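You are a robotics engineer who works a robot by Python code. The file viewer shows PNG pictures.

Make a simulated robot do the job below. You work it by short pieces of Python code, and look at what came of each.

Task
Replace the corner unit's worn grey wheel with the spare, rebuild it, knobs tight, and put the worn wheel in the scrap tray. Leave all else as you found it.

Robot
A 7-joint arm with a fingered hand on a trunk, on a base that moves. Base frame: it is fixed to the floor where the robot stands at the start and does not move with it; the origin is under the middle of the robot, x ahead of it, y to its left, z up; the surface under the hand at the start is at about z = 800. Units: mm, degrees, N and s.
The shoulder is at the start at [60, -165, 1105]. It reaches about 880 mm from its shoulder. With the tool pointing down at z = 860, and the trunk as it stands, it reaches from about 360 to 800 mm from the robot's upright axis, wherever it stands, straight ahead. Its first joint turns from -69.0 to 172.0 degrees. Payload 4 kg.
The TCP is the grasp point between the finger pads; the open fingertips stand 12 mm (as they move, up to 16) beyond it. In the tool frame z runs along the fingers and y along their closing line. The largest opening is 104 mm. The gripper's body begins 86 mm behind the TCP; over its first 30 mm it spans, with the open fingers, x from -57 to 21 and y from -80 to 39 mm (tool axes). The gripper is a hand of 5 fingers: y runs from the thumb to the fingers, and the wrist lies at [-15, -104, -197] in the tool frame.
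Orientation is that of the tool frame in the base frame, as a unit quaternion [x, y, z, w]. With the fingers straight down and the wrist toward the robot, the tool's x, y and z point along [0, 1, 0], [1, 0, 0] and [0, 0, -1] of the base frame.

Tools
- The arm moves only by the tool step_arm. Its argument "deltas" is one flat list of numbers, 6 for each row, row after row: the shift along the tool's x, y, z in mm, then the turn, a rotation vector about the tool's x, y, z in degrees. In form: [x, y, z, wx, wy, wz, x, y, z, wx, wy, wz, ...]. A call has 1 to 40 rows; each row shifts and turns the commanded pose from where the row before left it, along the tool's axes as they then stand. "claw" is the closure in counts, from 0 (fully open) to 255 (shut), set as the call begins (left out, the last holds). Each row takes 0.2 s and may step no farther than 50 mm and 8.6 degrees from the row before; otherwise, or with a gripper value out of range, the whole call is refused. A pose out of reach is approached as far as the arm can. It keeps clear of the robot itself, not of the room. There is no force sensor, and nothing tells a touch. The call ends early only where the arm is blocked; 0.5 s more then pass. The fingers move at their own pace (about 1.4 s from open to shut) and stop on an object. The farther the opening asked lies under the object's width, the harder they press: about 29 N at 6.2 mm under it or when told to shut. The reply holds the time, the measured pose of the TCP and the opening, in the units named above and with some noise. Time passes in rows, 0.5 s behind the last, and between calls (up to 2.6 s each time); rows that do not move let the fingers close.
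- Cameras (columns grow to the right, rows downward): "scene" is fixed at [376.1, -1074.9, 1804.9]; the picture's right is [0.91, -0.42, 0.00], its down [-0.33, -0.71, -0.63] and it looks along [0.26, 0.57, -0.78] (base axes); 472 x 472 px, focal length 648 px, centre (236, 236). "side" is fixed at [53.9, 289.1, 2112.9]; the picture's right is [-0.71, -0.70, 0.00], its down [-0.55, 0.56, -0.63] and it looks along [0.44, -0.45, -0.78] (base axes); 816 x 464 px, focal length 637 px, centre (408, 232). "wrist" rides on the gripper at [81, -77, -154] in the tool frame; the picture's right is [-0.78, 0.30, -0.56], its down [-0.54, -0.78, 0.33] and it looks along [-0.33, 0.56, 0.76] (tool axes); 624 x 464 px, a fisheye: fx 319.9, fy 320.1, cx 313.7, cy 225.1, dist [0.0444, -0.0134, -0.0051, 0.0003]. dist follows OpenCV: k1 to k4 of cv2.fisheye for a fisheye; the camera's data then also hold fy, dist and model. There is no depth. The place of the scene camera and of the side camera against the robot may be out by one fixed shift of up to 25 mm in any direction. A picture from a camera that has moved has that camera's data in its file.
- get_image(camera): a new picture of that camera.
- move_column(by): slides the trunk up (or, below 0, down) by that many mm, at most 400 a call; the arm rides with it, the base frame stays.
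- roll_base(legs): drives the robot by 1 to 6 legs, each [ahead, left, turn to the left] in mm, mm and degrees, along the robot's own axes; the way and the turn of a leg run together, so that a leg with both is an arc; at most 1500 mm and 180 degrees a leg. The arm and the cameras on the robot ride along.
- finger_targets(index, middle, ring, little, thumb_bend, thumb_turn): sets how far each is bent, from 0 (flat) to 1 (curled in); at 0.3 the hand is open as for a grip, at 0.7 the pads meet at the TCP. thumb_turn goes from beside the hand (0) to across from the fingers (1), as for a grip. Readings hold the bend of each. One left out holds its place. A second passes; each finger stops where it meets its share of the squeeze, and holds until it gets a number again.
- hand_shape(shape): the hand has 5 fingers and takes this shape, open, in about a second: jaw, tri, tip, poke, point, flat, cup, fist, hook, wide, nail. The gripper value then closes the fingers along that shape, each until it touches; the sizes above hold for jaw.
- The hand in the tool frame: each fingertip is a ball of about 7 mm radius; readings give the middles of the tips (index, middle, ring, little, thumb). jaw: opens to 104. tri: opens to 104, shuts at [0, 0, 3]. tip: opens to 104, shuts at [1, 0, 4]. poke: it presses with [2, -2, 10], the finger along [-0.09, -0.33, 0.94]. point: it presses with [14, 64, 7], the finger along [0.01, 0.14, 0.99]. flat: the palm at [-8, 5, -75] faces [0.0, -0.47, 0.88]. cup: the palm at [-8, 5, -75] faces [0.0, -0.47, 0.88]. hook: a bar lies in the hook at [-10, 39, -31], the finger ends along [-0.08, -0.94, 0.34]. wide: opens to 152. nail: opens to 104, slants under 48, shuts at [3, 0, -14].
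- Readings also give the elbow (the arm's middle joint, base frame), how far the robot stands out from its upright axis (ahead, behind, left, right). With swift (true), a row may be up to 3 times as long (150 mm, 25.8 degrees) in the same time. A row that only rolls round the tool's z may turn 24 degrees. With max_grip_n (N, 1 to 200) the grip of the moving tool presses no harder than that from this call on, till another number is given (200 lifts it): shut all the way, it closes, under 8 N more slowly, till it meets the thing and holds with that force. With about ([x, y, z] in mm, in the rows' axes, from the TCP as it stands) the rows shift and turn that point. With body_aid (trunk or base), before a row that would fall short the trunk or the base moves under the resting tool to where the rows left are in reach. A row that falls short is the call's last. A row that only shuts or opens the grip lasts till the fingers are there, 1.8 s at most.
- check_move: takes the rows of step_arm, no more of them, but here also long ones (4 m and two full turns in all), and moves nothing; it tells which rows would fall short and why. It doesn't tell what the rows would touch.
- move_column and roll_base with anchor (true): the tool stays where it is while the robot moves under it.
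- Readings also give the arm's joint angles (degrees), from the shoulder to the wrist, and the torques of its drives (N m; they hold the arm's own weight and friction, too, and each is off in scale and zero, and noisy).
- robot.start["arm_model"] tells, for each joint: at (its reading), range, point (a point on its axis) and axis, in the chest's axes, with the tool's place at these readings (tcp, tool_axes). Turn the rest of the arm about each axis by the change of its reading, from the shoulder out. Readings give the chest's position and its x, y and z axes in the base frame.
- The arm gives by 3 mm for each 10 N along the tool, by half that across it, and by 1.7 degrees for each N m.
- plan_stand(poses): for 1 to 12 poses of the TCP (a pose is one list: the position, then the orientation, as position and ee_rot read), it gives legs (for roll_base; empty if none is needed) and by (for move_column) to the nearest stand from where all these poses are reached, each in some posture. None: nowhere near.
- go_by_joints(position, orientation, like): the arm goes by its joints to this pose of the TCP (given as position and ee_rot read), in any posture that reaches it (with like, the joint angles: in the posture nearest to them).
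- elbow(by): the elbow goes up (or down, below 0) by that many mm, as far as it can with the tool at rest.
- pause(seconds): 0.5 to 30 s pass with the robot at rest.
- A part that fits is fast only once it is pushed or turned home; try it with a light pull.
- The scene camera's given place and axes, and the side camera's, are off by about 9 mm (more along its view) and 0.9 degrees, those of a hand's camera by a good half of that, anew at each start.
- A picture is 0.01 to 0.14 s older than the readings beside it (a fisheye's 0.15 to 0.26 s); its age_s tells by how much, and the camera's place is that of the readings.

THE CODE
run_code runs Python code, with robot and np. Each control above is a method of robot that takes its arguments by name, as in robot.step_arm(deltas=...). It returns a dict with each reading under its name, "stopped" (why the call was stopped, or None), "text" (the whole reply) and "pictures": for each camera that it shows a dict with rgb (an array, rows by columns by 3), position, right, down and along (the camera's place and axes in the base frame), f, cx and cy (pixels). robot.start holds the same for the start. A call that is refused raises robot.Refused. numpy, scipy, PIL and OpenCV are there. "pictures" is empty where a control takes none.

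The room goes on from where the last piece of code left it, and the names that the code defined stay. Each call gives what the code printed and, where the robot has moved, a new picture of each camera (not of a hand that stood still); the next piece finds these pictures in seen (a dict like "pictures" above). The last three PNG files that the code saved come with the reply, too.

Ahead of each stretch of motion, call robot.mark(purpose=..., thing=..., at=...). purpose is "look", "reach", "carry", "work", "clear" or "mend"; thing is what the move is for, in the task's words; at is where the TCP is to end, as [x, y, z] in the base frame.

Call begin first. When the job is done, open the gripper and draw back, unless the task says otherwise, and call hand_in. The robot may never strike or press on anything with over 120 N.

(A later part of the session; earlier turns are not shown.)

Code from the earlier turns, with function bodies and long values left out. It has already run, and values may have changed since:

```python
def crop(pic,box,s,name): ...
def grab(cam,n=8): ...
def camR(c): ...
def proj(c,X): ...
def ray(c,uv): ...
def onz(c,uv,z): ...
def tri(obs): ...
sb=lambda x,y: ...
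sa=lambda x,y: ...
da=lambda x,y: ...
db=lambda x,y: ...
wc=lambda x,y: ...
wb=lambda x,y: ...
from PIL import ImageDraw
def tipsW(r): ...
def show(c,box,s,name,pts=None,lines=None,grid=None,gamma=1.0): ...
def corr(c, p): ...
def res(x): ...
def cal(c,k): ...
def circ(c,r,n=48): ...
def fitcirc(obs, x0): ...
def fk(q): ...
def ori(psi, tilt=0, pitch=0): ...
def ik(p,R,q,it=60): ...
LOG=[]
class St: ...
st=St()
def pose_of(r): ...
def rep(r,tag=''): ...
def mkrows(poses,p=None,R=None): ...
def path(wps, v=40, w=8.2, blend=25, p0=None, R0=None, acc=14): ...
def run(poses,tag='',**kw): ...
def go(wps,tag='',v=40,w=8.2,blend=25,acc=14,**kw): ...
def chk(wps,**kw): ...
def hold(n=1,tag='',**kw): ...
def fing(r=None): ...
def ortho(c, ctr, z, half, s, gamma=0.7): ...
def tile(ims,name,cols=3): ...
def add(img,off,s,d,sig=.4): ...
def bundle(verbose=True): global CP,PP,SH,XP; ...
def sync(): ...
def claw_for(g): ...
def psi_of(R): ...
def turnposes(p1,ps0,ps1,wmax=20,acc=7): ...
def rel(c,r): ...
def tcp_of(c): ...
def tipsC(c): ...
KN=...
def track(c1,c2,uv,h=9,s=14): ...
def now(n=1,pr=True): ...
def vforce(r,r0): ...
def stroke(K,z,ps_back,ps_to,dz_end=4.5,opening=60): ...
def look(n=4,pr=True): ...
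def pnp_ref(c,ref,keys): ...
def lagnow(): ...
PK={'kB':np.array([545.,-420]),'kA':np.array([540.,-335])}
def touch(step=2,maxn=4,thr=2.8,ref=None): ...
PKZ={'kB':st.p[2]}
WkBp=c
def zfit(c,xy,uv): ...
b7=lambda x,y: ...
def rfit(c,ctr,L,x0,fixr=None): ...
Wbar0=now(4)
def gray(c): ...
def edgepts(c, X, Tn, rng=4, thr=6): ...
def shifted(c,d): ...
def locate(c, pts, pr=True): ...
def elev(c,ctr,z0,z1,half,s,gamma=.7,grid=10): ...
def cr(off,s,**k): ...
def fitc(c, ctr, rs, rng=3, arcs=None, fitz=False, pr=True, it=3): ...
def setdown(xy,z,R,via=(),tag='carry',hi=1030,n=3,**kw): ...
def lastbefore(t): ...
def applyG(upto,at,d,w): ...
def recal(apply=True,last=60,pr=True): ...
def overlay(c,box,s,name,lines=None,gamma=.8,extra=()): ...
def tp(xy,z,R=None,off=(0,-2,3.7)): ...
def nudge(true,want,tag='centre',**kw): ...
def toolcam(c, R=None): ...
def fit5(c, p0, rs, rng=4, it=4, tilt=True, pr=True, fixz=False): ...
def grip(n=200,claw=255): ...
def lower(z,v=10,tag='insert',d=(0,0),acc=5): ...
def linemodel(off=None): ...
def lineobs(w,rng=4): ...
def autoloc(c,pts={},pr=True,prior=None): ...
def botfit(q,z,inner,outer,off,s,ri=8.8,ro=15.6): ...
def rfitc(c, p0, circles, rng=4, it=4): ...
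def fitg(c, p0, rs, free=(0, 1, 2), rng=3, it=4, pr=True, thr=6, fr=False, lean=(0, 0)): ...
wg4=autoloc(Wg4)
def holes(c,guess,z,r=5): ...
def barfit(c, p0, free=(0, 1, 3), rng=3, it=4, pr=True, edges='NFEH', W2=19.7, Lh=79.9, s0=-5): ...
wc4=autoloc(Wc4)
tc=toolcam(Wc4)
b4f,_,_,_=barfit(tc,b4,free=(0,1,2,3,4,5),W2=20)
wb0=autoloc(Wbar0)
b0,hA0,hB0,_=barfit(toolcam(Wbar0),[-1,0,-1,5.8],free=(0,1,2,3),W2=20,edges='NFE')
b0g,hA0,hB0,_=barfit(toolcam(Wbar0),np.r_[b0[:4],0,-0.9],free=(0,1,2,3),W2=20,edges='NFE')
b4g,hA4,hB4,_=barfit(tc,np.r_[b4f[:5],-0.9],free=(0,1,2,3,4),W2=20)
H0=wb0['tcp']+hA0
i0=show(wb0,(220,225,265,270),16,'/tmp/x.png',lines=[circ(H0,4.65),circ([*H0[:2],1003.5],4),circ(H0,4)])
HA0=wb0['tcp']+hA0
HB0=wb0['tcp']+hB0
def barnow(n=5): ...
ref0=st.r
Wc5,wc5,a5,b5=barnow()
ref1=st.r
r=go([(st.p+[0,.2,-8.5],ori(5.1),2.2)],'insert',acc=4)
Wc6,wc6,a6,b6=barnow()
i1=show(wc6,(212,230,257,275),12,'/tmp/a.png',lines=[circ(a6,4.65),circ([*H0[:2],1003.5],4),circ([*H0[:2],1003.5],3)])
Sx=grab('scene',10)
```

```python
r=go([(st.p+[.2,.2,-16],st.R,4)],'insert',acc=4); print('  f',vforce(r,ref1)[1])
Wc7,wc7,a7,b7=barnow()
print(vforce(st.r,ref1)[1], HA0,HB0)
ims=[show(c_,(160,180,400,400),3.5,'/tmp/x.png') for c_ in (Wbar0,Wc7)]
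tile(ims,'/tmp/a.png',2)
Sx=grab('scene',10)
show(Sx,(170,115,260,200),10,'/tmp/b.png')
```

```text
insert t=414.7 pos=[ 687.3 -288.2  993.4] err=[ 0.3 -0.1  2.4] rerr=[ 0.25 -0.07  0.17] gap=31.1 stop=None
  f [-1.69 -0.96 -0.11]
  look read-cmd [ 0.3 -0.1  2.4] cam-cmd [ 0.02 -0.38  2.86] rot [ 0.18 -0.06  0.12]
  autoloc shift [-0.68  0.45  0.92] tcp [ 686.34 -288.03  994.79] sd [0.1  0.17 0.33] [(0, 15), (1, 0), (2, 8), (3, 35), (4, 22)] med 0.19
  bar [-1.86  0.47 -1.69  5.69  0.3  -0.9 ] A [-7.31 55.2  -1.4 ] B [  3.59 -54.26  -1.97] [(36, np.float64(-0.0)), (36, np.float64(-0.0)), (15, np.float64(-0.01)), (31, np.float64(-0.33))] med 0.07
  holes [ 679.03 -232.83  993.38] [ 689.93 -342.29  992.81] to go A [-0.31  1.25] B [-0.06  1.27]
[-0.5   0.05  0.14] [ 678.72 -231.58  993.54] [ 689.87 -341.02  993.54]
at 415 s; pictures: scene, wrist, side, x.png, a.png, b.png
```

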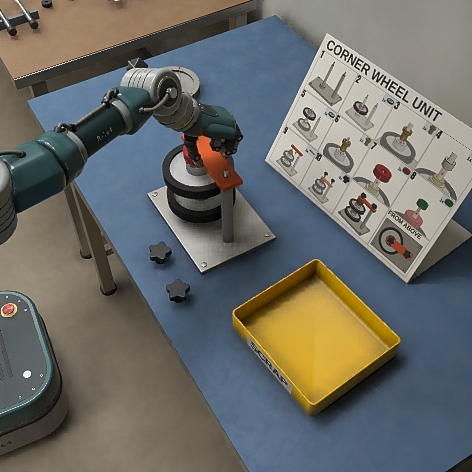

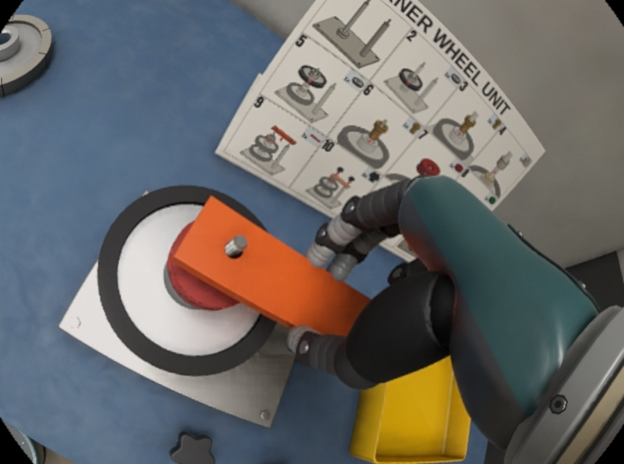

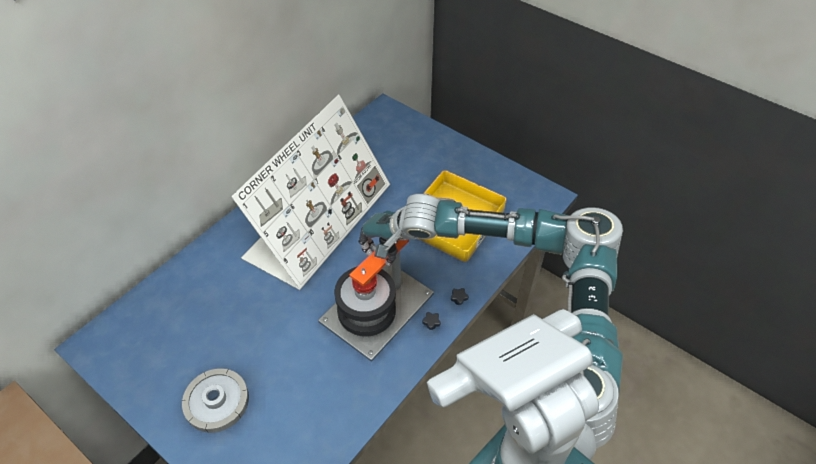

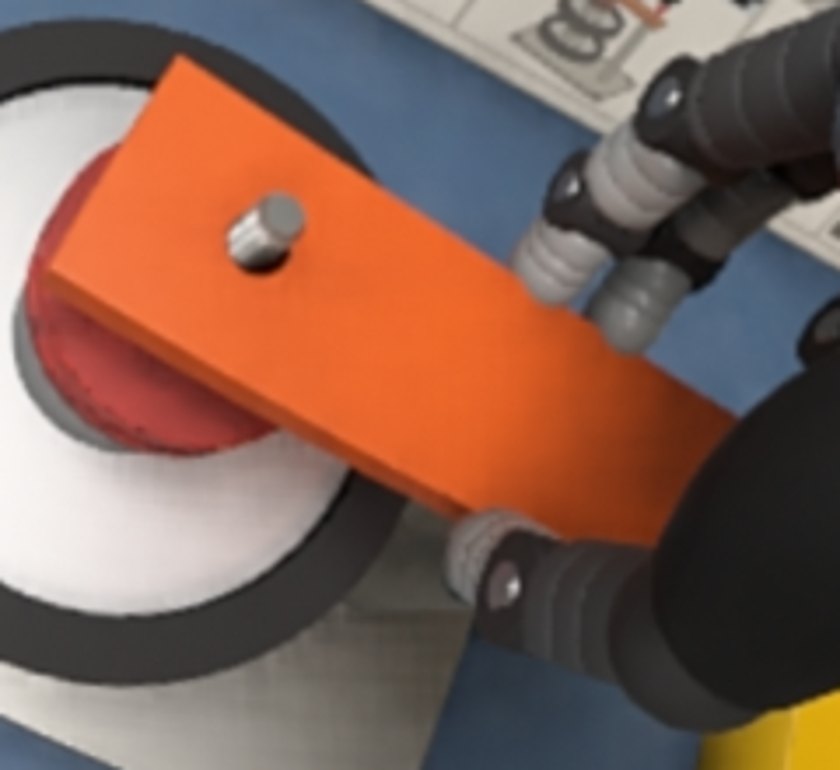

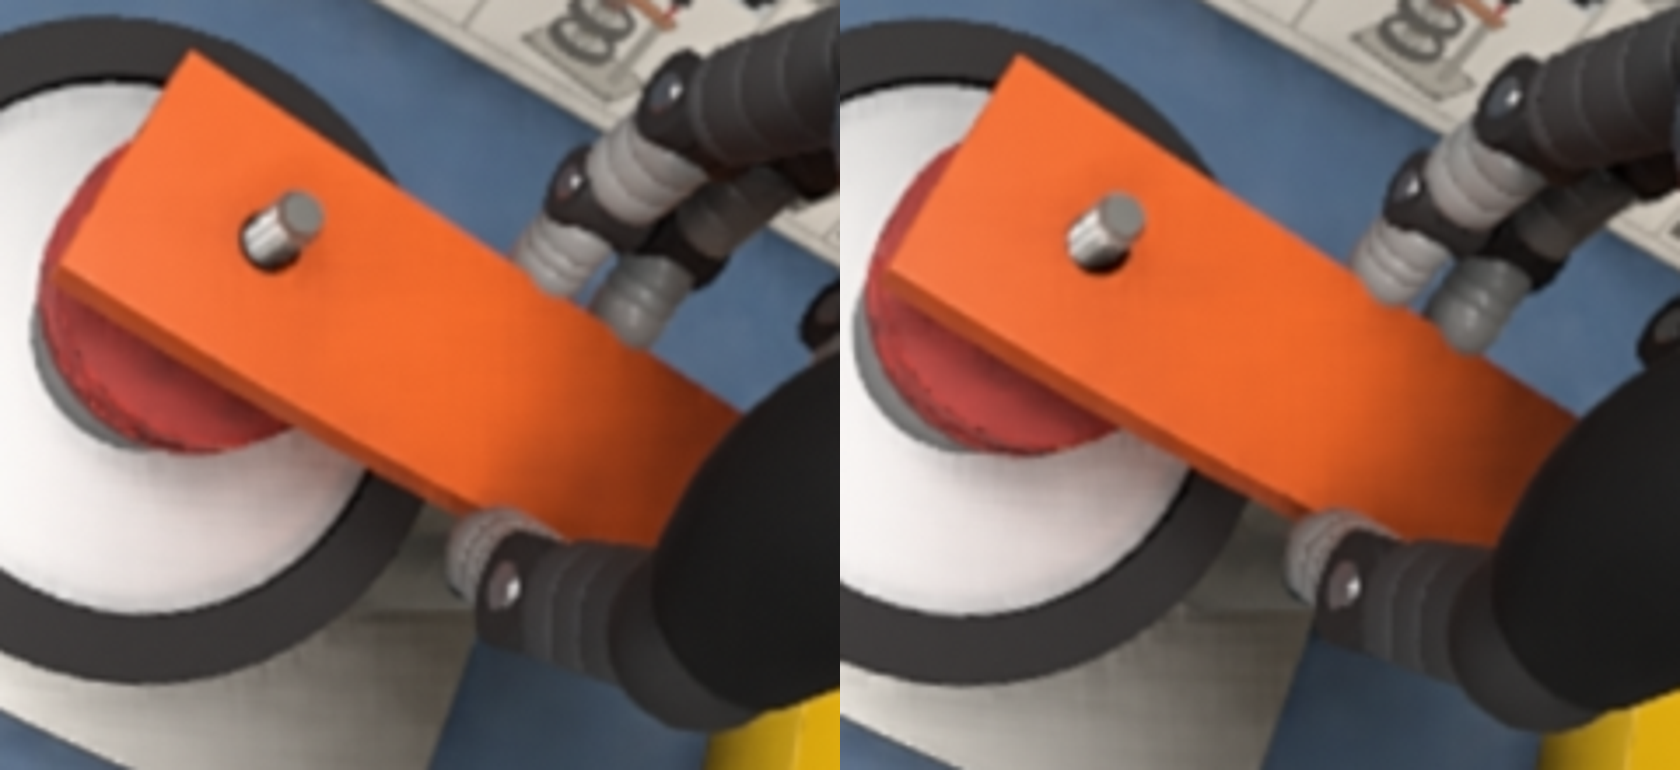

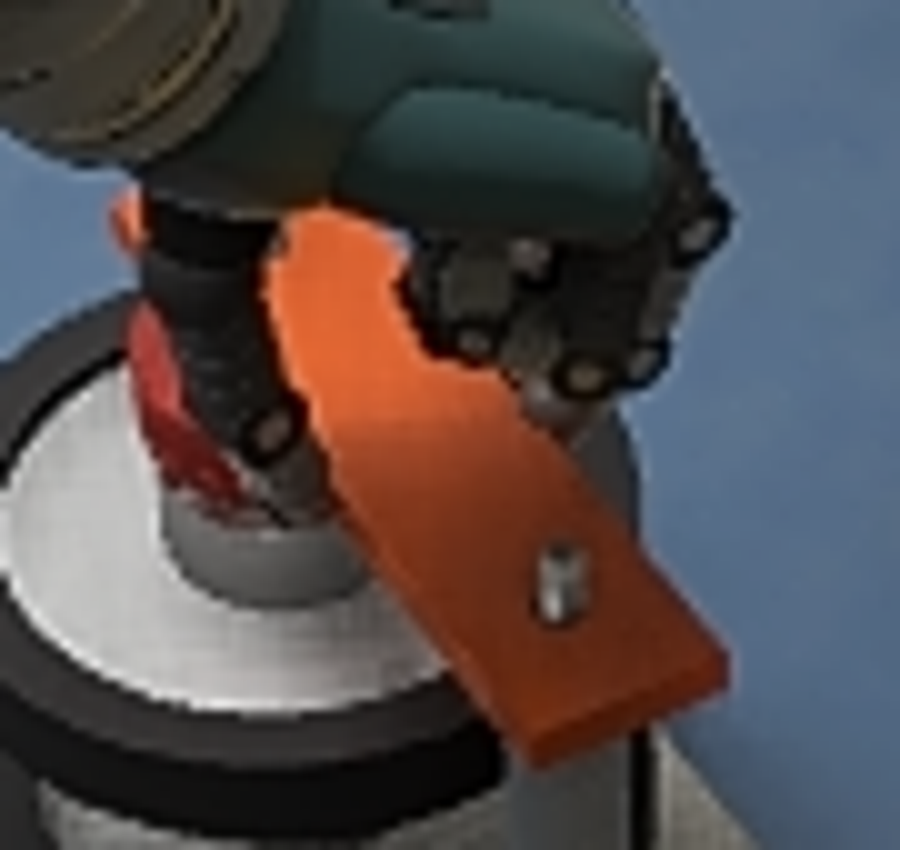

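```python
print('PK',PK,'PKZ',PKZ,'KN',KN)
ims=[]
for n_ in ['W3','W4','W5','W6','WkB','WkBp','W7','W8','W9']:
    c_=globals()[n_]; p_,R_=tcp_of(c_); r_=c_.get('r') or {}
    print(n_,p_,round(psi_of(R_),1), r_.get('finger_gap'), r_.get('fingertips'))
    im=show(c_,(220,190,420,400),2.5,'/tmp/x.png',gamma=.6); ImageDraw.Draw(im).text((5,5),n_,fill=(255,255,0)); ims.append(im)
tile(ims,'/tmp/a.png',3)
for i,l in enumerate(LOG[:110]):
    print(i,l[0],l[1],np.round(l[2],1),round(psi_of(l[3]),1),'cmd',np.round(l[4],1),round(psi_of(l[5]),1),l[6])
```

```text
-83.1 cmd [ 680.9 -232.8 1015. ] -83.5 [19.51, 1.77, 6.9, -0.63, -1.19, -0.66, 0.01]
44 turn 100.5 [ 682.  -232.6 1017.4] 115.3 cmd [ 680.9 -232.8 1018. ] 115.5 [21.93, -0.05, 6.67, 0.8, 1.28, 0.24, -0.2]
45 back 104.7 [ 681.6 -233.6 1018.8] -100.3 cmd [ 680.9 -232.8 1015.7] -100.5 [18.18, -0.83, 6.15, -1.43, -0.48, -0.49, -0.16]
46 grip 106.7 [ 681.8 -233.5 1018.5] -100.0 cmd [ 680.9 -232.8 1015.7] -100.5 [19.54, 0.56, 6.37, -1.38, -0.54, -0.53, -0.17]
47 turn 110.1 [ 680.8 -233.8 1018.7] 115.9 cmd [ 680.9 -232.8 1021.2] 115.5 [24.33, 2.23, 7.03, -1.07, 0.63, 0.02, -0.15]
48 back 114.5 [ 680.7 -233.1 1019.4] -100.6 cmd [ 680.9 -232.8 1016.5] -100.5 [19.49, -0.83, 6.1, -0.54, -0.37, -0.51, -0.12]
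49 grip 116.5 [ 680.7 -233.  1019.1] -100.4 cmd [ 680.9 -232.8 1016.5] -100.5 [19.11, -0.99, 6.58, -0.86, -0.43, -0.45, -0.12]
50 turn 119.7 [ 682.  -233.1 1019.7] 115.7 cmd [ 680.9 -232.8 1022. ] 115.5 [23.36, 2.19, 7.03, -0.88, 0.74, 0.18, -0.13]
51 back 123.9 [ 681.7 -233.3 1019.9] -100.4 cmd [ 680.9 -232.8 1017.2] -100.5 [18.68, -0.98, 6.43, -0.91, -0.39, -0.56, -0.15]
52 grip 126.5 [ 681.5 -231.7 1020.1] -100.1 cmd [ 680.9 -232.8 1017.2] -100.5 [19.76, 1.36, 5.63, -1.65, -0.99, -0.86, 0.01]
53 turn 129.7 [ 680.4 -233.7 1021.5] 115.5 cmd [ 680.9 -232.8 1022.7] 115.5 [24.31, 1.84, 8.18, -0.94, 1.17, 0.04, -0.14]
54 back 134.1 [ 680.3 -233.9 1019.9] -100.2 cmd [ 680.9 -232.8 1018. ] -100.5 [18.75, -0.77, 6.45, -1.61, -0.41, -0.53, -0.08]
55 grip 136.0 [ 681.3 -232.7 1018.9] -100.4 cmd [ 680.9 -232.8 1018. ] -100.5 [19.34, 0.2, 6.28, -1.42, -0.6, -0.51, -0.09]
56 turn 139.3 [ 684.3 -233.4 1022.5] 116.0 cmd [ 680.9 -232.8 1023.5] 115.5 [23.69, 3.16, 6.5, -0.28, 1.01, -1.58, 0.11]
57 back 143.9 [ 680.7 -233.9 1020.7] -100.4 cmd [ 680.9 -232.8 1018.7] -100.5 [18.73, -1.06, 6.63, -1.24, -0.38, -0.56, -0.13]
58 grip 145.8 [ 681.5 -233.8 1020. ] -100.3 cmd [ 680.9 -232.8 1018.7] -100.5 [19.66, 0.62, 6.18, -1.19, -0.58, -0.64, -0.12]
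59 turn 149.3 [ 680.6 -233.6 1022.3] 115.8 cmd [ 680.9 -232.8 1024.2] 115.5 [23.98, 1.74, 6.98, -1.59, 0.73, 0.44, -0.21]
60 back 154.1 [ 680.8 -233.4 1021.2] -100.3 cmd [ 680.9 -232.8 1019.5] -100.5 [18.57, -1.03, 5.93, -1.45, -0.56, -0.43, -0.13]
61 grip 156.1 [ 681.  -233.8 1021. ] -100.3 cmd [ 680.9 -232.8 1019.5] -100.5 [19.26, -0.68, 6.43, -0.67, 0.02, -0.53, -0.17]
62 turn 160.2 [ 681.4 -233.3 1025.4] 115.2 cmd [ 680.9 -232.8 1025. ] 115.5 [18.87, 1.02, 5.92, 0.6, 0.92, -0.07, -0.08]
63 lift 160.9 [ 682.7 -233.1 1030.3] 115.2 cmd [ 680.9 -232.8 1030. ] 115.5 [19.92, 0.28, 5.52, 0.31, 0.81, -0.17, -0.09]
64 carry 165.8 [ 538.  -333.6  825.8] -0.5 cmd [ 538.8 -334.1  826.1] -0.5 [8.56, 5.04, 6.18, 1.77, -0.18, 0.29, -0.17]
65 touch 166.2 [ 538.2 -333.7  825.7] -0.5 cmd [ 538.8 -334.1  824.6] -0.5 [7.31, 5.07, 5.9, 1.12, -0.34, 0.23, -0.15]
66 open 168.0 [ 539.5 -334.   823.8] -0.5 cmd [ 538.8 -334.1  824.6] -0.5 [9.16, 6.57, 6.13, 2.08, -0.34, 0.3, -0.08]
67 look 168.6 [ 539.4 -333.5  825.3] -0.5 cmd [ 538.8 -334.1  824.6] -0.5 [7.54, 6.73, 5.29, 1.61, -0.24, 0.23, -0.08]
68 idx 170.0 [ 538.7 -333.4  823.7] -0.5 cmd [ 538.8 -334.1  824.6] -0.5 [9.59, 5.59, 6.93, 1.45, -0.23, 0.26, -0.16]
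69 up 171.4 [ 542.9 -338.4  865.7] -0.0 cmd [ 541.8 -338.2  864.6] -0.2 [9.13, 5.53, 7.02, 1.98, -0.26, 0.39, -0.15]
70 toBar 174.6 [ 686.5 -289.   991.7] 5.1 cmd [ 686.8 -288.   992.2] 5.3 [15.01, 0.95, 8.3, 0.67, -0.37, 0.63, -0.05]
71 look 175.1 [ 686.6 -288.9  992. ] 5.1 cmd [ 686.8 -288.   992.2] 5.3 [14.7, 1.26, 8.02, 0.44, -0.28, 0.67, -0.11]
72 centre 175.6 [ 686.9 -285.9  992.2] 5.6 cmd [ 686.5 -286.2  992.3] 5.5 [13.94, 1.14, 8.26, 0.43, -0.17, 0.73, -0.17]
73 grip 177.5 [ 687.2 -285.5  991.9] 5.6 cmd [ 686.5 -286.2  992.3] 5.5 [14.27, 1.3, 7.37, 0.52, -0.28, 0.41, -0.19]
74 lift 179.3 [ 686.9 -285.8 1020.4] 5.6 cmd [ 686.5 -286.2 1020.3] 5.5 [15.75, -0.64, 8.76, -0.06, -0.28, 0.75, -0.12]
75 look 179.8 [ 687.  -285.7 1020.5] 5.6 cmd [ 686.5 -286.2 1020.3] 5.5 [14.95, -0.03, 9.09, 0.16, -0.35, 0.8, -0.05]
76 carry 183.1 [ 527.4 -180.5  813.6] 5.6 cmd [ 527.4 -180.1  814.5] 5.5 [11.99, 4.97, 6.29, 3.61, -0.69, 0.25, -0.14]
77 touch 183.5 [ 527.7 -180.6  812.5] 5.6 cmd [ 527.4 -180.1  813. ] 5.5 [11.41, 4.39, 6.42, 3.35, -0.73, 0.17, -0.1]
78 touch 183.9 [ 527.9 -180.6  812.2] 5.6 cmd [ 527.4 -180.1  811.5] 5.5 [11.01, 3.83, 6.15, 2.48, -0.46, 0.14, -0.19]
79 open 185.7 [ 528.1 -180.8  812.7] 5.6 cmd [ 527.4 -180.1  812.5] 5.5 [11.0, 4.5, 6.03, 3.27, -0.51, 0.18, -0.13]
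80 look 186.2 [ 528.  -180.9  812.6] 5.6 cmd [ 527.4 -180.1  812.5] 5.5 [10.85, 4.47, 6.06, 3.06, -0.54, 0.15, -0.11]
81 toGreen 189.8 [ 678.9 -232.1  976.4] 0.2 cmd [ 680.6 -232.5  978.3] 0.0 [14.61, 0.66, 7.78, 0.27, -0.54, 0.51, -0.07]
82 look 190.3 [ 679.  -232.2  976.7] 0.3 cmd [ 680.6 -232.5  978.3] 0.0 [15.38, 1.95, 8.42, 0.57, -0.39, 0.54, -0.14]
83 centre 190.8 [ 681.5 -232.1  978.1] -0.3 cmd [ 682.4 -233.1  978.8] -0.2 [15.06, 0.73, 8.12, 0.88, -0.55, 0.42, -0.05]
84 grip 192.6 [ 681.4 -231.8  978. ] -0.3 cmd [ 682.4 -233.1  978.8] -0.2 [15.04, 1.58, 8.19, 0.78, -0.53, 0.39, -0.13]
85 lift 194.2 [ 681.5 -233.3 1024.8] -0.3 cmd [ 682.3 -233.1 1024.1] -0.2 [15.41, 0.8, 8.42, 0.68, -0.43, 0.52, -0.15]
86 look 194.7 [ 681.5 -233.2 1024.8] -0.3 cmd [ 682.3 -233.1 1024.1] -0.2 [14.42, 0.15, 8.23, -0.08, -0.46, 0.53, -0.1]
87 carry 198.2 [537.1  25.7 816.1] -0.2 cmd [538.1  24.9 815.3] -0.2 [14.4, -0.59, 6.47, 2.64, -0.76, -0.14, -0.05]
88 touch 198.8 [539.4  24.1 814.9] -0.3 cmd [538.1  24.9 813.8] -0.2 [14.35, -0.34, 6.27, 3.13, -0.74, -0.03, -0.11]
89 touch 199.3 [539.6  24.2 813.2] -0.3 cmd [538.1  24.9 812.3] -0.2 [14.47, 0.05, 6.0, 3.07, -0.6, -0.03, -0.06]
90 touch 199.9 [536.9  25.2 813.1] -0.3 cmd [538.1  24.9 810.8] -0.2 [12.83, 1.02, 5.03, 3.21, -0.37, -0.05, -0.11]
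91 open 201.6 [538.5  24.2 814.2] -0.3 cmd [538.1  24.9 811.8] -0.2 [14.35, -0.12, 6.15, 3.1, -0.64, -0.08, -0.1]
92 reach 205.6 [ 681.2 -231.8  962.8] -0.2 cmd [ 680.6 -232.4  962. ] 0.0 [14.62, 2.01, 8.11, 0.98, -0.57, 0.48, -0.06]
93 look 206.1 [ 681.  -232.1  962.9] -0.2 cmd [ 680.6 -232.4  962. ] 0.0 [15.22, 1.67, 8.06, 0.76, -0.49, 0.47, -0.13]
94 grip 207.9 [ 680.9 -232.   962.9] -0.2 cmd [ 680.6 -232.4  962. ] 0.0 [14.66, 1.74, 8.26, 0.73, -0.55, 0.57, -0.13]
95 lift 209.7 [ 680.4 -231.5 1026.8] -0.2 cmd [ 680.6 -232.4 1026. ] 0.0 [14.81, 0.69, 8.5, 0.68, -0.46, 0.56, -0.15]
96 look 210.2 [ 681.4 -231.5 1026.9] -0.2 cmd [ 680.6 -232.4 1026. ] 0.0 [15.02, 0.79, 8.26, 0.25, -0.52, 0.56, -0.1]
97 carry 213.4 [541.3 -50.3 817.1] -0.2 cmd [540. -52. 816.] 0.0 [13.61, 1.29, 6.52, 3.2, -0.68, -0.07, -0.09]
98 touch 213.9 [540.5 -51.7 816.4] -0.2 cmd [540.  -52.  814.5] 0.0 [13.46, 1.13, 6.4, 2.95, -0.79, 0.07, -0.08]
99 touch 214.4 [542.1 -51.3 814.7] -0.2 cmd [540. -52. 813.] 0.0 [13.38, 2.05, 6.24, 3.11, -0.77, 0.07, -0.1]
100 touch 214.9 [540.4 -51.6 812.8] -0.2 cmd [540.  -52.  811.5] 0.0 [13.18, 2.11, 5.79, 2.94, -0.8, 0.06, -0.15]
101 open 216.0 [540.1 -51.6 813.3] -0.2 cmd [540.  -52.  812.5] 0.0 [14.11, 1.33, 6.12, 3.13, -0.68, -0.01, -0.08]
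102 reach 220.4 [ 681.5 -233.4  934.6] -0.2 cmd [ 680.6 -232.4  935. ] 0.0 [15.69, 2.09, 7.98, 1.35, -0.4, 0.42, -0.14]
103 look 220.9 [ 681.6 -233.4  935. ] -0.2 cmd [ 680.6 -232.4  935. ] 0.0 [15.33, 2.29, 7.85, 0.65, -0.42, 0.45, -0.11]
104 centre 221.4 [ 682.3 -232.7  934.5] -0.2 cmd [ 680.3 -231.8  934.5] 0.0 [15.33, 1.55, 8.21, 1.42, -0.51, 0.41, -0.07]
105 grip 223.1 [ 681.4 -233.1  935. ] -0.2 cmd [ 680.3 -231.8  934.5] 0.0 [15.19, 2.7, 8.03, 0.16, -0.46, 0.44, -0.18]
106 lift0 224.6 [ 680.8 -233.5  965.7] -0.2 cmd [ 680.6 -232.4  965. ] 0.0 [18.74, 2.15, 11.1, 1.03, -0.79, 0.81, -0.05]
107 lift 226.6 [ 681.1 -233.4 1054.6] -0.2 cmd [ 680.6 -232.4 1054. ] 0.0 [18.26, -0.26, 10.95, -0.11, -0.82, 1.01, -0.09]
108 look 227.1 [ 681.  -233.2 1054.4] -0.2 cmd [ 680.6 -232.4 1054. ] 0.0 [18.02, 0.31, 11.14, 0.31, -0.89, 0.95, -0.04]
109 carry 230.9 [593.7 149.2 841.7] 9.8 cmd [590.  150.  841.5] 10.0 [19.95, -2.28, 9.17, 2.86, -1.36, 0.13, -0.04]
at 415 s; pictures: x.png, a.png
```

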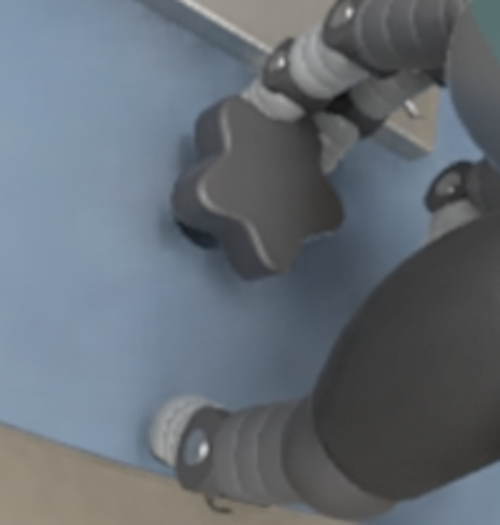

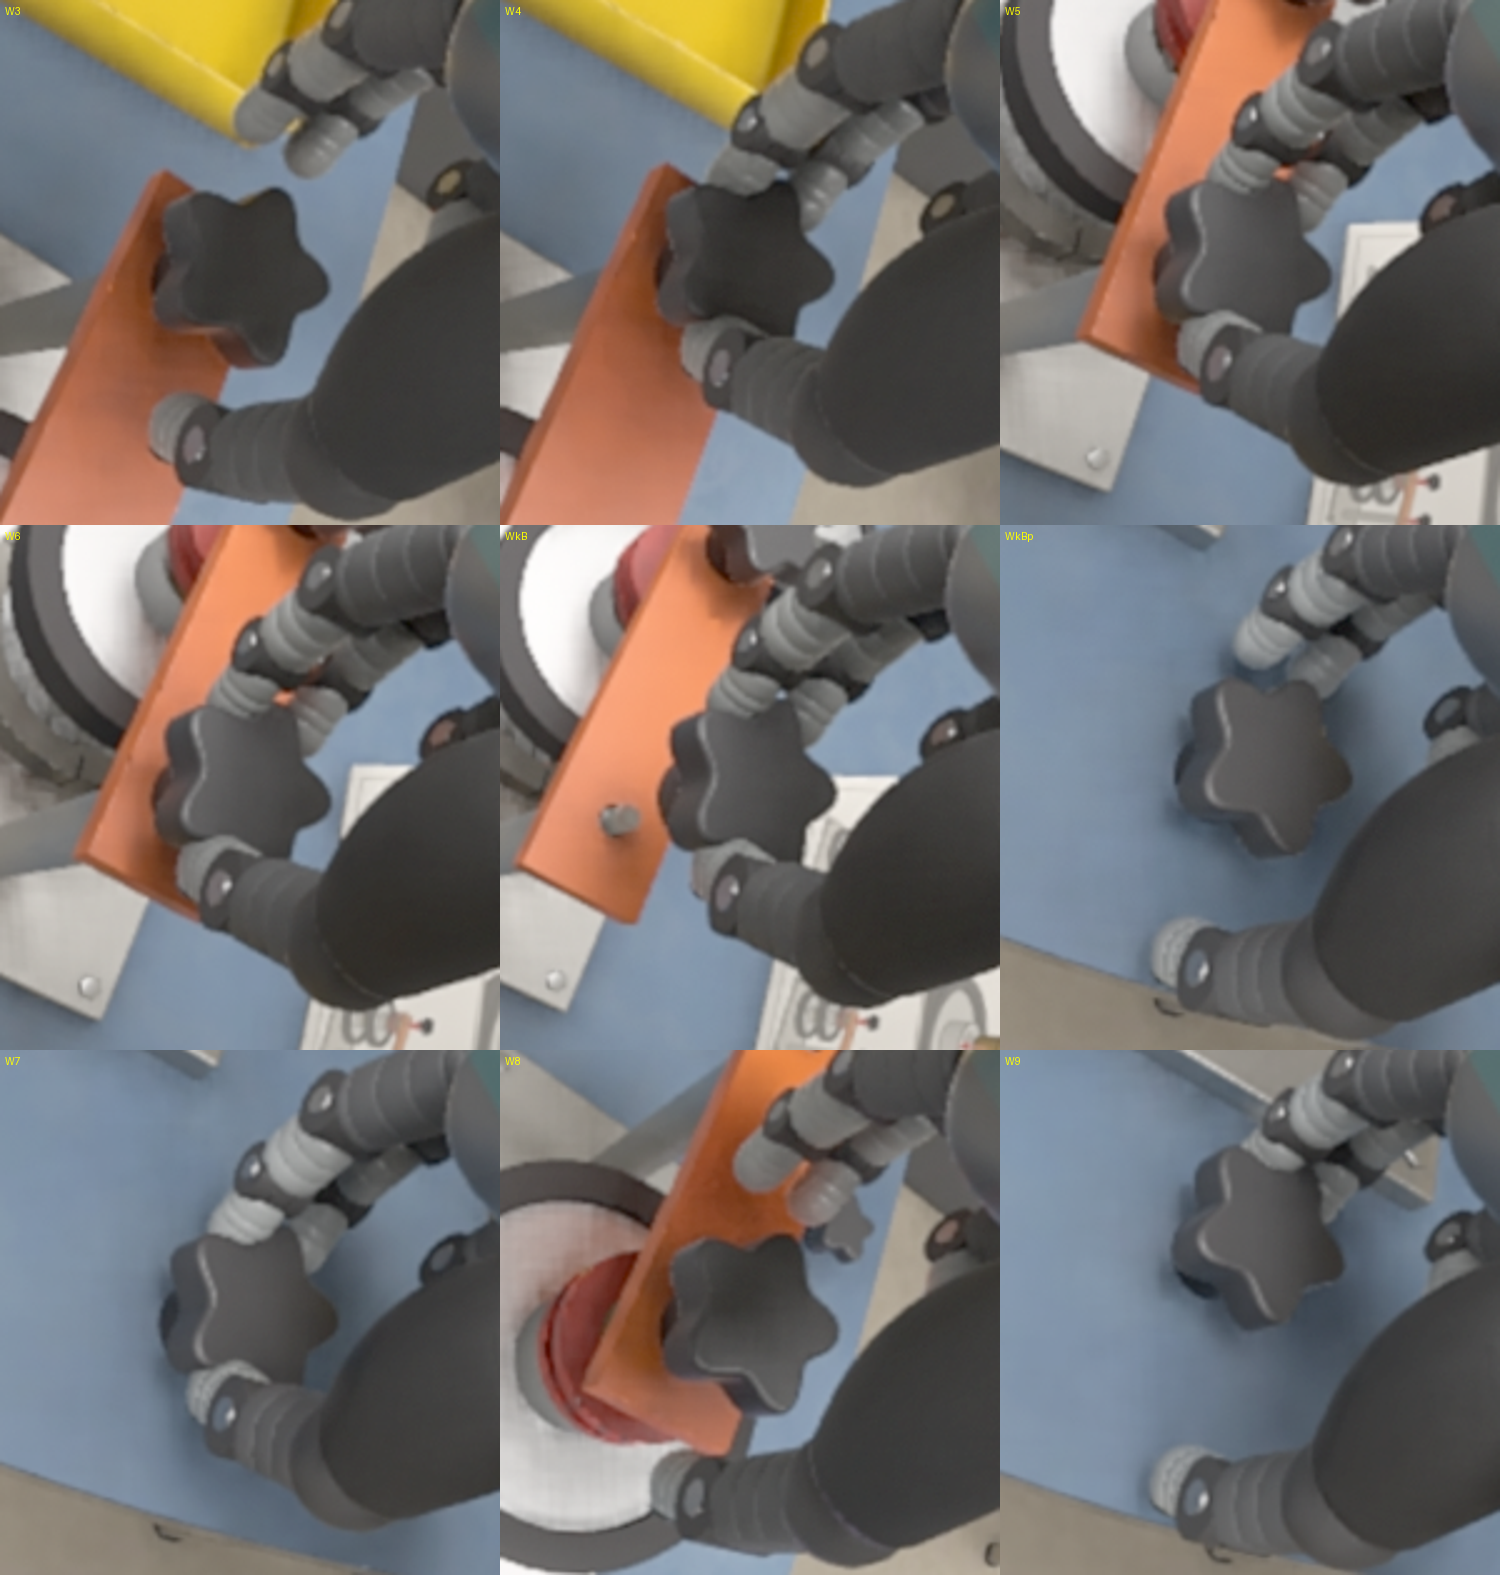

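```python
print('PK',PK,'PKZ',PKZ)
for n_ in ['W3','W4','W5','W6','WkB','WkBp','W7','W8','W9']:
    c_=globals()[n_]; p_,R_=tcp_of(c_); r_=c_.get('r') or {}
    print(n_,p_,round(psi_of(R_),1), r_.get('finger_gap'), r_.get('fingertips'))
for i,l in enumerate(LOG[:44]):
    print(i,l[0],l[1],np.round(l[2],1),round(psi_of(l[3]),1),'cmd',np.round(l[4],1),round(psi_of(l[5]),1),l[6])
ims=[ortho(wc4,[555,-322],831,40,6,gamma=.6),ortho(wg4,[555,-322],831,40,6,gamma=.6),ortho(toolcam(WkBp),[0,0],5,40,6,gamma=.6)]
Sx=grab('scene',10);Dx=grab('side',10)
ims+=[ortho(cal(Sx,'S'),[555,-322],831,40,6,gamma=.6),ortho(cal(Sx,'S'),[554,-420],831,40,6,gamma=.6),ortho(cal(Dx,'D'),[554,-420],831,40,6,gamma=.6)]
tile(ims,'/tmp/a.png',3)
```

```text
PK {'kB': array([ 545., -420.]), 'kA': array([ 540., -335.]), 'bar': array([ 528., -180.]), 'green': array([535.,  25.]), 'red': array([540., -52.]), 'upper': array([590., 150.]), 'worn': array([760., 150.]), 'spacer': array([645., -55.])} PKZ {'kB': np.float64(825.5), 'kA': np.float64(825.8), 'bar': np.float64(813.0), 'green': np.float64(812.0), 'red': np.float64(812.5), 'upper': np.float64(837.5), 'spacer': np.float64(813.5)}
W3 [ 693.55 -341.83 1020.54] -81.8 63.6 [[8.6, 39.0, 3.3], [-8.4, 39.4, 3.4], [-25.2, -6.8, -55.1], [-36.4, -8.1, -62.3], [-0.4, -39.9, 3.1]]
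W4 [ 692.26 -340.8  1019.03] -83.1 23.6 [[9.1, 17.9, 3.8], [-9.7, 22.0, 3.8], [-24.7, -5.5, -64.8], [-36.9, -6.0, -69.6], [0.0, -19.8, 2.5]]
W5 [ 690.06 -342.5  1019.13] 96.6 23.6 [[9.1, 17.9, 3.8], [-9.7, 22.0, 3.8], [-26.8, -5.4, -66.1], [-37.1, -4.6, -69.1], [1.1, -19.9, 2.0]]
W6 [ 690.04 -342.54 1019.05] 96.7 23.6 [[9.1, 17.9, 3.8], [-9.7, 22.0, 3.8], [-26.8, -5.4, -66.1], [-37.1, -4.6, -69.1], [1.1, -19.9, 2.0]]
WkB [ 692.95 -342.13 1061.2 ] 96.7 27.3 [[10.0, 19.0, 3.3], [-9.4, 24.5, 4.2], [-25.4, -3.3, -66.4], [-36.5, -5.1, -71.2], [0.0, -19.2, 2.0]]
WkBp [ 545.57 -418.45  826.24] -0.4 64.0 [[7.9, 37.9, 3.7], [-8.4, 38.3, 4.1], [-24.4, -7.4, -56.1], [-35.7, -9.3, -62.2], [-0.4, -38.3, 3.2]]
W7 [ 545.12 -419.18  828.12] -0.4 27.7 [[9.6, 18.3, 3.5], [-9.3, 24.8, 3.8], [-25.4, -3.3, -66.4], [-36.5, -5.1, -71.2], [0.1, -18.2, 2.5]]
W8 [ 683.53 -231.46 1018.33] -83.2 67.1 [[8.0, 39.6, 3.3], [-9.1, 39.8, 4.2], [-25.1, -7.0, -55.0], [-35.7, -9.3, -62.2], [-1.1, -41.4, 3.4]]
W9 [ 538.05 -333.01  825.54] -0.4 65.0 [[9.2, 39.2, 3.9], [-8.8, 38.3, 4.1], [-24.9, -6.3, -55.3], [-37.5, -8.1, -62.6], [-0.1, -40.4, 3.6]]
0 tri 5.1 [ 556.6 -189.7 1202.5] 0.0 cmd [ 556.1 -188.  1200.2] -0.4 [12.91, 1.56, 6.25, -0.94, -0.59, 0.47, -0.15]
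1 preB 8.8 [ 686.9 -340.5 1056.1] -82.0 cmd [ 688.3 -339.4 1055.3] -82.5 [17.67, 3.4, 6.5, 2.08, -0.57, -0.11, -0.08]
2 down 10.0 [ 693.3 -341.1 1018.3] -82.0 cmd [ 693.1 -340.7 1016.2] -82.5 [17.07, 3.46, 6.73, 2.28, -0.73, -0.01, -0.1]
3 close 11.5 [ 691.8 -341.4 1017.6] -83.0 cmd [ 692.3 -341.  1014.7] -83.5 [17.34, 2.66, 6.19, 2.29, -0.57, -0.1, -0.02]
4  12.0 [ 692.  -341.  1017.8] -83.0 cmd [ 692.3 -341.  1014.7] -83.5 [17.99, 3.59, 6.81, 2.03, -1.1, -0.19, -0.05]
5  12.5 [ 692.  -340.6 1018. ] -83.0 cmd [ 692.3 -341.  1014.7] -83.5 [17.61, 4.15, 6.8, 1.23, -1.02, -0.22, -0.06]
6  13.0 [ 692.  -340.7 1018. ] -83.0 cmd [ 692.3 -341.  1014.7] -83.5 [17.76, 4.11, 6.78, 1.16, -1.16, -0.25, -0.09]
7 turn1 16.0 [ 693.8 -343.  1018.2] 96.8 cmd [ 692.1 -341.6 1015.9] 96.5 [21.04, 1.58, 4.52, 2.76, 1.01, 0.55, -0.29]
8  16.5 [ 693.8 -343.  1018.2] 96.8 cmd [ 692.1 -341.6 1015.9] 96.5 [20.78, 1.18, 4.46, 2.98, 1.0, 0.6, -0.28]
9 pull 17.3 [ 693.9 -343.2 1018.6] 96.7 cmd [ 692.1 -341.7 1019.9] 96.5 [25.55, 2.82, 6.18, 4.01, 1.51, 0.69, -0.25]
10 back 22.0 [ 692.3 -340.8 1016.6] -119.0 cmd [ 691.9 -341.6 1015.4] -119.5 [18.81, 0.55, 5.48, 0.29, -0.53, -0.37, -0.06]
11 grip 24.6 [ 692.2 -340.5 1016.7] -118.8 cmd [ 691.9 -341.6 1015.4] -119.5 [19.59, 2.66, 5.3, 0.45, -0.45, -1.44, -0.07]
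12 turn 27.9 [ 693.1 -343.  1020. ] 96.8 cmd [ 691.9 -341.6 1019.9] 96.5 [25.84, 1.18, 6.56, 1.6, 1.92, -0.01, -0.16]
13 back 32.6 [ 692.5 -342.2 1018.3] -119.3 cmd [ 691.9 -341.6 1016.4] -119.5 [18.72, 0.16, 5.65, 0.2, -0.51, -0.44, -0.19]
14 grip 34.8 [ 693.3 -340.6 1017.8] -119.2 cmd [ 691.9 -341.6 1016.4] -119.5 [19.68, -0.28, 5.17, 0.2, -0.1, -0.7, -0.2]
15 turn 37.9 [ 691.9 -343.  1019.2] 97.0 cmd [ 691.9 -341.6 1021.4] 96.5 [24.38, 0.32, 6.12, 0.8, 1.51, 0.96, -0.35]
16 look 38.4 [ 691.9 -343.  1019.2] 97.0 cmd [ 691.9 -341.6 1021.4] 96.5 [24.28, -0.2, 6.21, 0.7, 1.56, 1.07, -0.31]
17 back 42.8 [ 693.2 -341.3 1018.6] -119.4 cmd [ 691.9 -341.6 1017.3] -119.5 [19.31, -0.25, 5.25, -0.48, -0.58, -0.45, -0.1]
18 grip 44.9 [ 693.6 -341.7 1018.1] -119.2 cmd [ 691.9 -341.6 1017.3] -119.5 [19.85, -0.28, 5.45, 0.33, -0.1, -0.65, -0.2]
19 turn 48.1 [ 692.1 -342.4 1019.8] 96.5 cmd [ 691.9 -341.6 1023.3] 96.5 [25.84, -0.1, 6.78, 1.3, 1.92, 1.17, -0.37]
20 back 52.4 [ 694.  -341.8 1022.6] -119.3 cmd [ 691.9 -341.6 1018.2] -119.5 [18.91, -0.44, 5.49, -0.07, -0.52, -0.4, -0.14]
21 grip 54.2 [ 694.  -340.6 1020.8] -119.2 cmd [ 691.9 -341.6 1018.2] -119.5 [19.32, 0.09, 5.71, 0.16, -0.39, -0.56, -0.16]
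22 turn 57.4 [ 691.9 -341.9 1022.2] 97.0 cmd [ 691.9 -341.6 1024.2] 96.5 [24.85, 0.89, 6.47, 1.63, 1.48, 1.17, -0.36]
23 look 57.9 [ 691.9 -341.9 1022.2] 97.0 cmd [ 691.9 -341.6 1024.2] 96.5 [24.61, 0.36, 6.62, 0.95, 1.55, 1.26, -0.29]
24 back 62.4 [ 692.2 -340.5 1021.3] -124.6 cmd [ 691.9 -341.6 1018.6] -124.5 [19.51, -0.21, 5.49, -0.92, -0.48, -0.54, -0.06]
25 grip 64.9 [ 692.7 -340.7 1020.8] -124.3 cmd [ 691.9 -341.6 1018.6] -124.5 [19.95, 1.5, 4.55, -0.39, -0.6, -0.76, -0.12]
26 turn 68.2 [ 691.7 -343.5 1022. ] 96.8 cmd [ 691.9 -341.6 1024.6] 96.5 [24.27, 0.76, 6.03, 0.53, 1.33, 0.46, -0.33]
27 back 72.5 [ 693.4 -341.7 1021.6] -119.3 cmd [ 691.9 -341.6 1019.3] -119.5 [19.3, 0.01, 5.46, -0.36, -0.51, -0.37, -0.11]
28 grip 74.9 [ 692.7 -340.4 1020.3] -119.2 cmd [ 691.9 -341.6 1019.3] -119.5 [19.5, -0.3, 5.41, -0.53, -0.4, -0.71, -0.22]
29 turn 78.0 [ 693.3 -342.9 1028.1] 96.8 cmd [ 691.9 -341.6 1025.3] 96.5 [20.67, 0.22, 4.75, 1.03, 1.13, 0.45, -0.29]
30 look 78.5 [ 693.2 -342.9 1028.2] 96.7 cmd [ 691.9 -341.6 1025.3] 96.5 [20.51, -0.17, 4.68, 1.43, 1.15, 0.23, -0.16]
31 lift 80.3 [ 692.6 -341.9 1060.4] 96.7 cmd [ 691.9 -341.7 1058.9] 96.5 [18.6, 0.55, 4.67, 0.58, 0.87, -0.06, -0.11]
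32 carry 84.4 [ 545.7 -418.7  840.5] 0.0 cmd [ 544.5 -418.5  839. ] -0.5 [9.4, 7.54, 7.55, 0.68, -0.14, 0.57, -0.12]
33 lower 85.4 [ 545.7 -418.1  832. ] -0.5 cmd [ 544.5 -418.5  830. ] -0.5 [8.48, 7.96, 6.87, 0.63, -0.26, 0.69, -0.06]
34 touch 86.1 [ 546.9 -418.7  830.7] -0.5 cmd [ 544.5 -418.5  828. ] -0.5 [8.4, 7.42, 6.94, 1.02, -0.19, 0.53, -0.09]
35 touch 86.7 [ 546.  -418.8  828.4] -0.5 cmd [ 544.5 -418.5  826. ] -0.5 [8.58, 7.09, 6.65, 0.64, -0.19, 0.66, -0.09]
36 touch 87.1 [ 544.9 -419.2  827.3] -0.5 cmd [ 544.5 -418.5  824. ] -0.5 [8.77, 8.07, 6.83, 1.15, -0.25, 0.51, -0.03]
37 look 87.6 [ 545.  -419.2  827.2] -0.5 cmd [ 544.5 -418.5  824. ] -0.5 [8.68, 7.5, 6.69, 0.82, -0.18, 0.65, -0.04]
38 touch 88.0 [ 547.  -419.4  826. ] -0.5 cmd [ 544.5 -418.5  822.5] -0.5 [7.61, 6.82, 6.05, 0.25, -0.2, 0.49, -0.11]
39 open 89.8 [ 544.9 -419.4  824.4] -0.5 cmd [ 544.5 -418.5  822.5] -0.5 [9.01, 8.21, 6.52, 0.61, -0.17, 0.51, -0.13]
40 toA 93.6 [ 683.4 -230.6 1017.2] -83.2 cmd [ 682.4 -232.1 1015. ] -83.5 [18.04, 0.51, 6.93, -0.18, -0.56, -0.34, -0.14]
41 look 94.1 [ 683.5 -230.9 1017.4] -83.2 cmd [ 682.4 -232.1 1015. ] -83.5 [18.05, 0.2, 7.05, 0.14, -0.58, -0.31, -0.13]
42 centre 94.7 [ 682.1 -232.2 1017.2] -83.2 cmd [ 680.9 -232.8 1015. ] -83.5 [17.77, 0.49, 7.01, 0.1, -0.54, -0.37, -0.06]
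43 grip 97.2 [ 680.7 -231.5 1016.8] -83.1 cmd [ 680.9 -232.8 1015. ] -83.5 [19.51, 1.77, 6.9, -0.63, -1.19, -0.66, 0.01]
at 415 s; pictures: a.png
```

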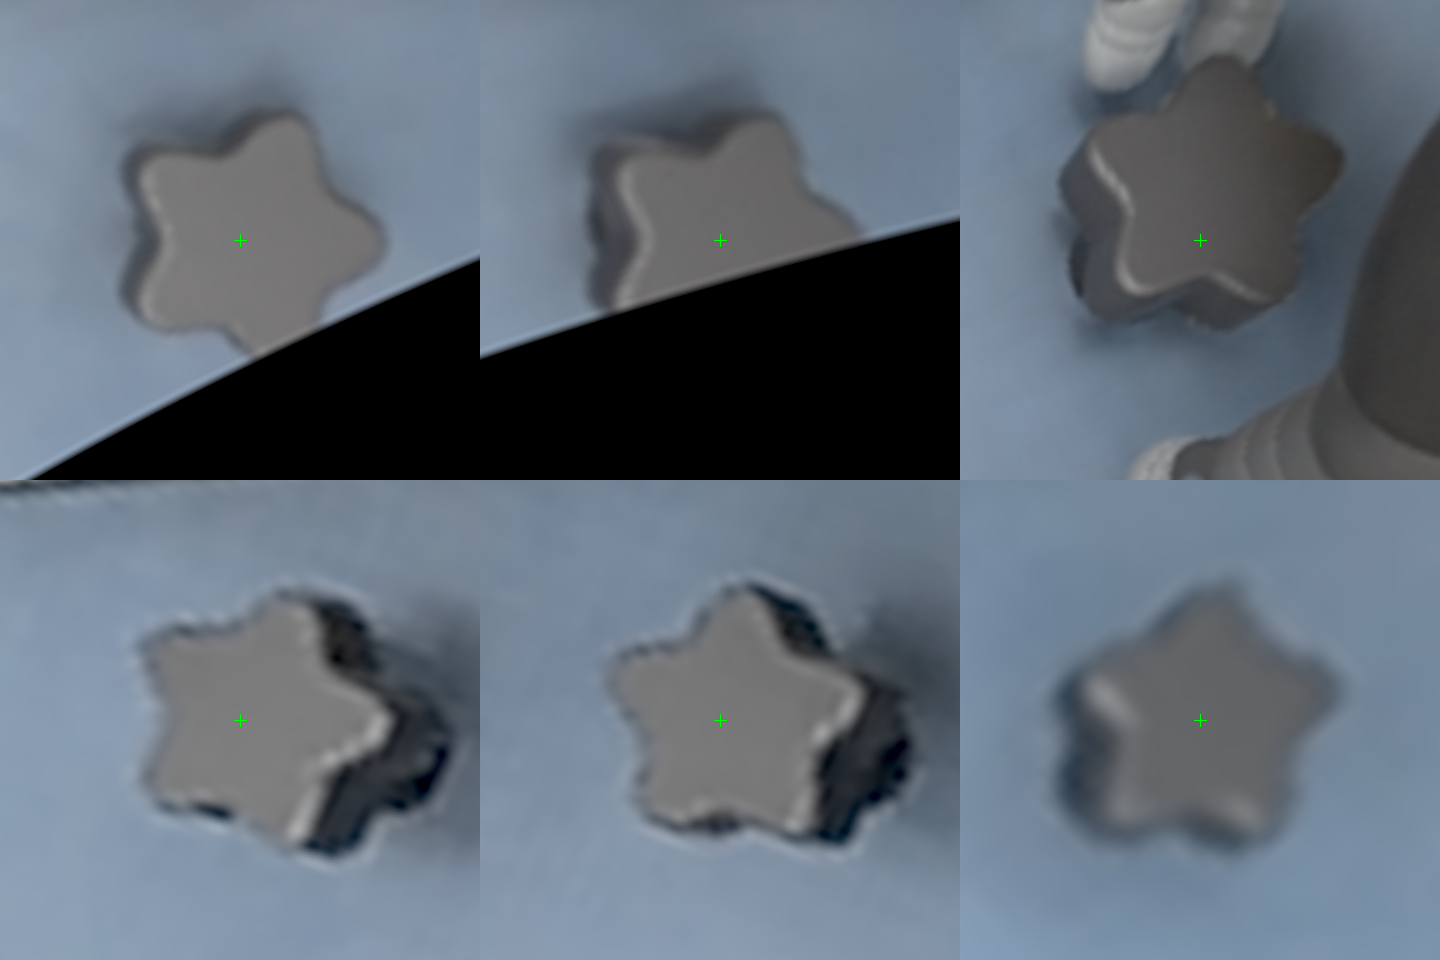

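```python
robot.mark(purpose='clear',thing='orange bar',at=[687,-288,1030])
r=run([(st.p+[0,0,.5],st.R),(st.p+[0,0,1.5],st.R)],'open',claw=claw_for(62)); fing()
robot.mark(purpose='reach',thing='knob',at=[555,-324.5,826])
r=go([(np.r_[st.p[:2],1036],st.R,25),(np.array([600,-312,1026]),ori(-6)),(np.array([555,-324.5,950]),ori(-15)),(np.array([555,-324.5,858]),ori(-18),28)],'reach',blend=20)
Wk2=look(6); tc=toolcam(Wk2); zt=(st.t[2]+st.r['position'][2])/2; print(zt)
ims=[show(Wk2,(220,230,360,370),6,'/tmp/x.png',gamma=.55),ortho(tc,[0,0],831-zt,35,12,gamma=.55)]
tile(ims,'/tmp/a.png',2)
```

```text
open t=417.0 pos=[ 687.5 -288.   993.6] err=[0.5 0.1 1.1] rerr=[ 0.08 -0.08  0.17] gap=63.5 stop=None
 bend [0.46, 0.46, 0.95, 0.97, 0.45, 1.0] tips [[9.2, 37.4, 3.9], [-7.5, 38.0, 4.7], [-24.6, -6.7, -55.8], [-36.4, -7.3, -62.1], [-0.1, -40.6, 2.4]] tq [14.72, 3.17, 8.23, 0.97, -0.25, 0.69, -0.1] q [77.4, 62.8, -84.9, 94.1, 63.8, -51.7, 34.1]
reach t=419.9 pos=[ 555.3 -323.9  859.6] err=[0.3 0.6 1.6] rerr=[-0.05 -0.32  0.18] gap=63.8 stop=None
  look read-cmd [0.4 0.5 1.4] cam-cmd [0.03 0.82 1.87] rot [-0.04 -0.12  0.17]
859.6344936643004
at 420 s; pictures: scene, wrist, side, x.png, a.png
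```

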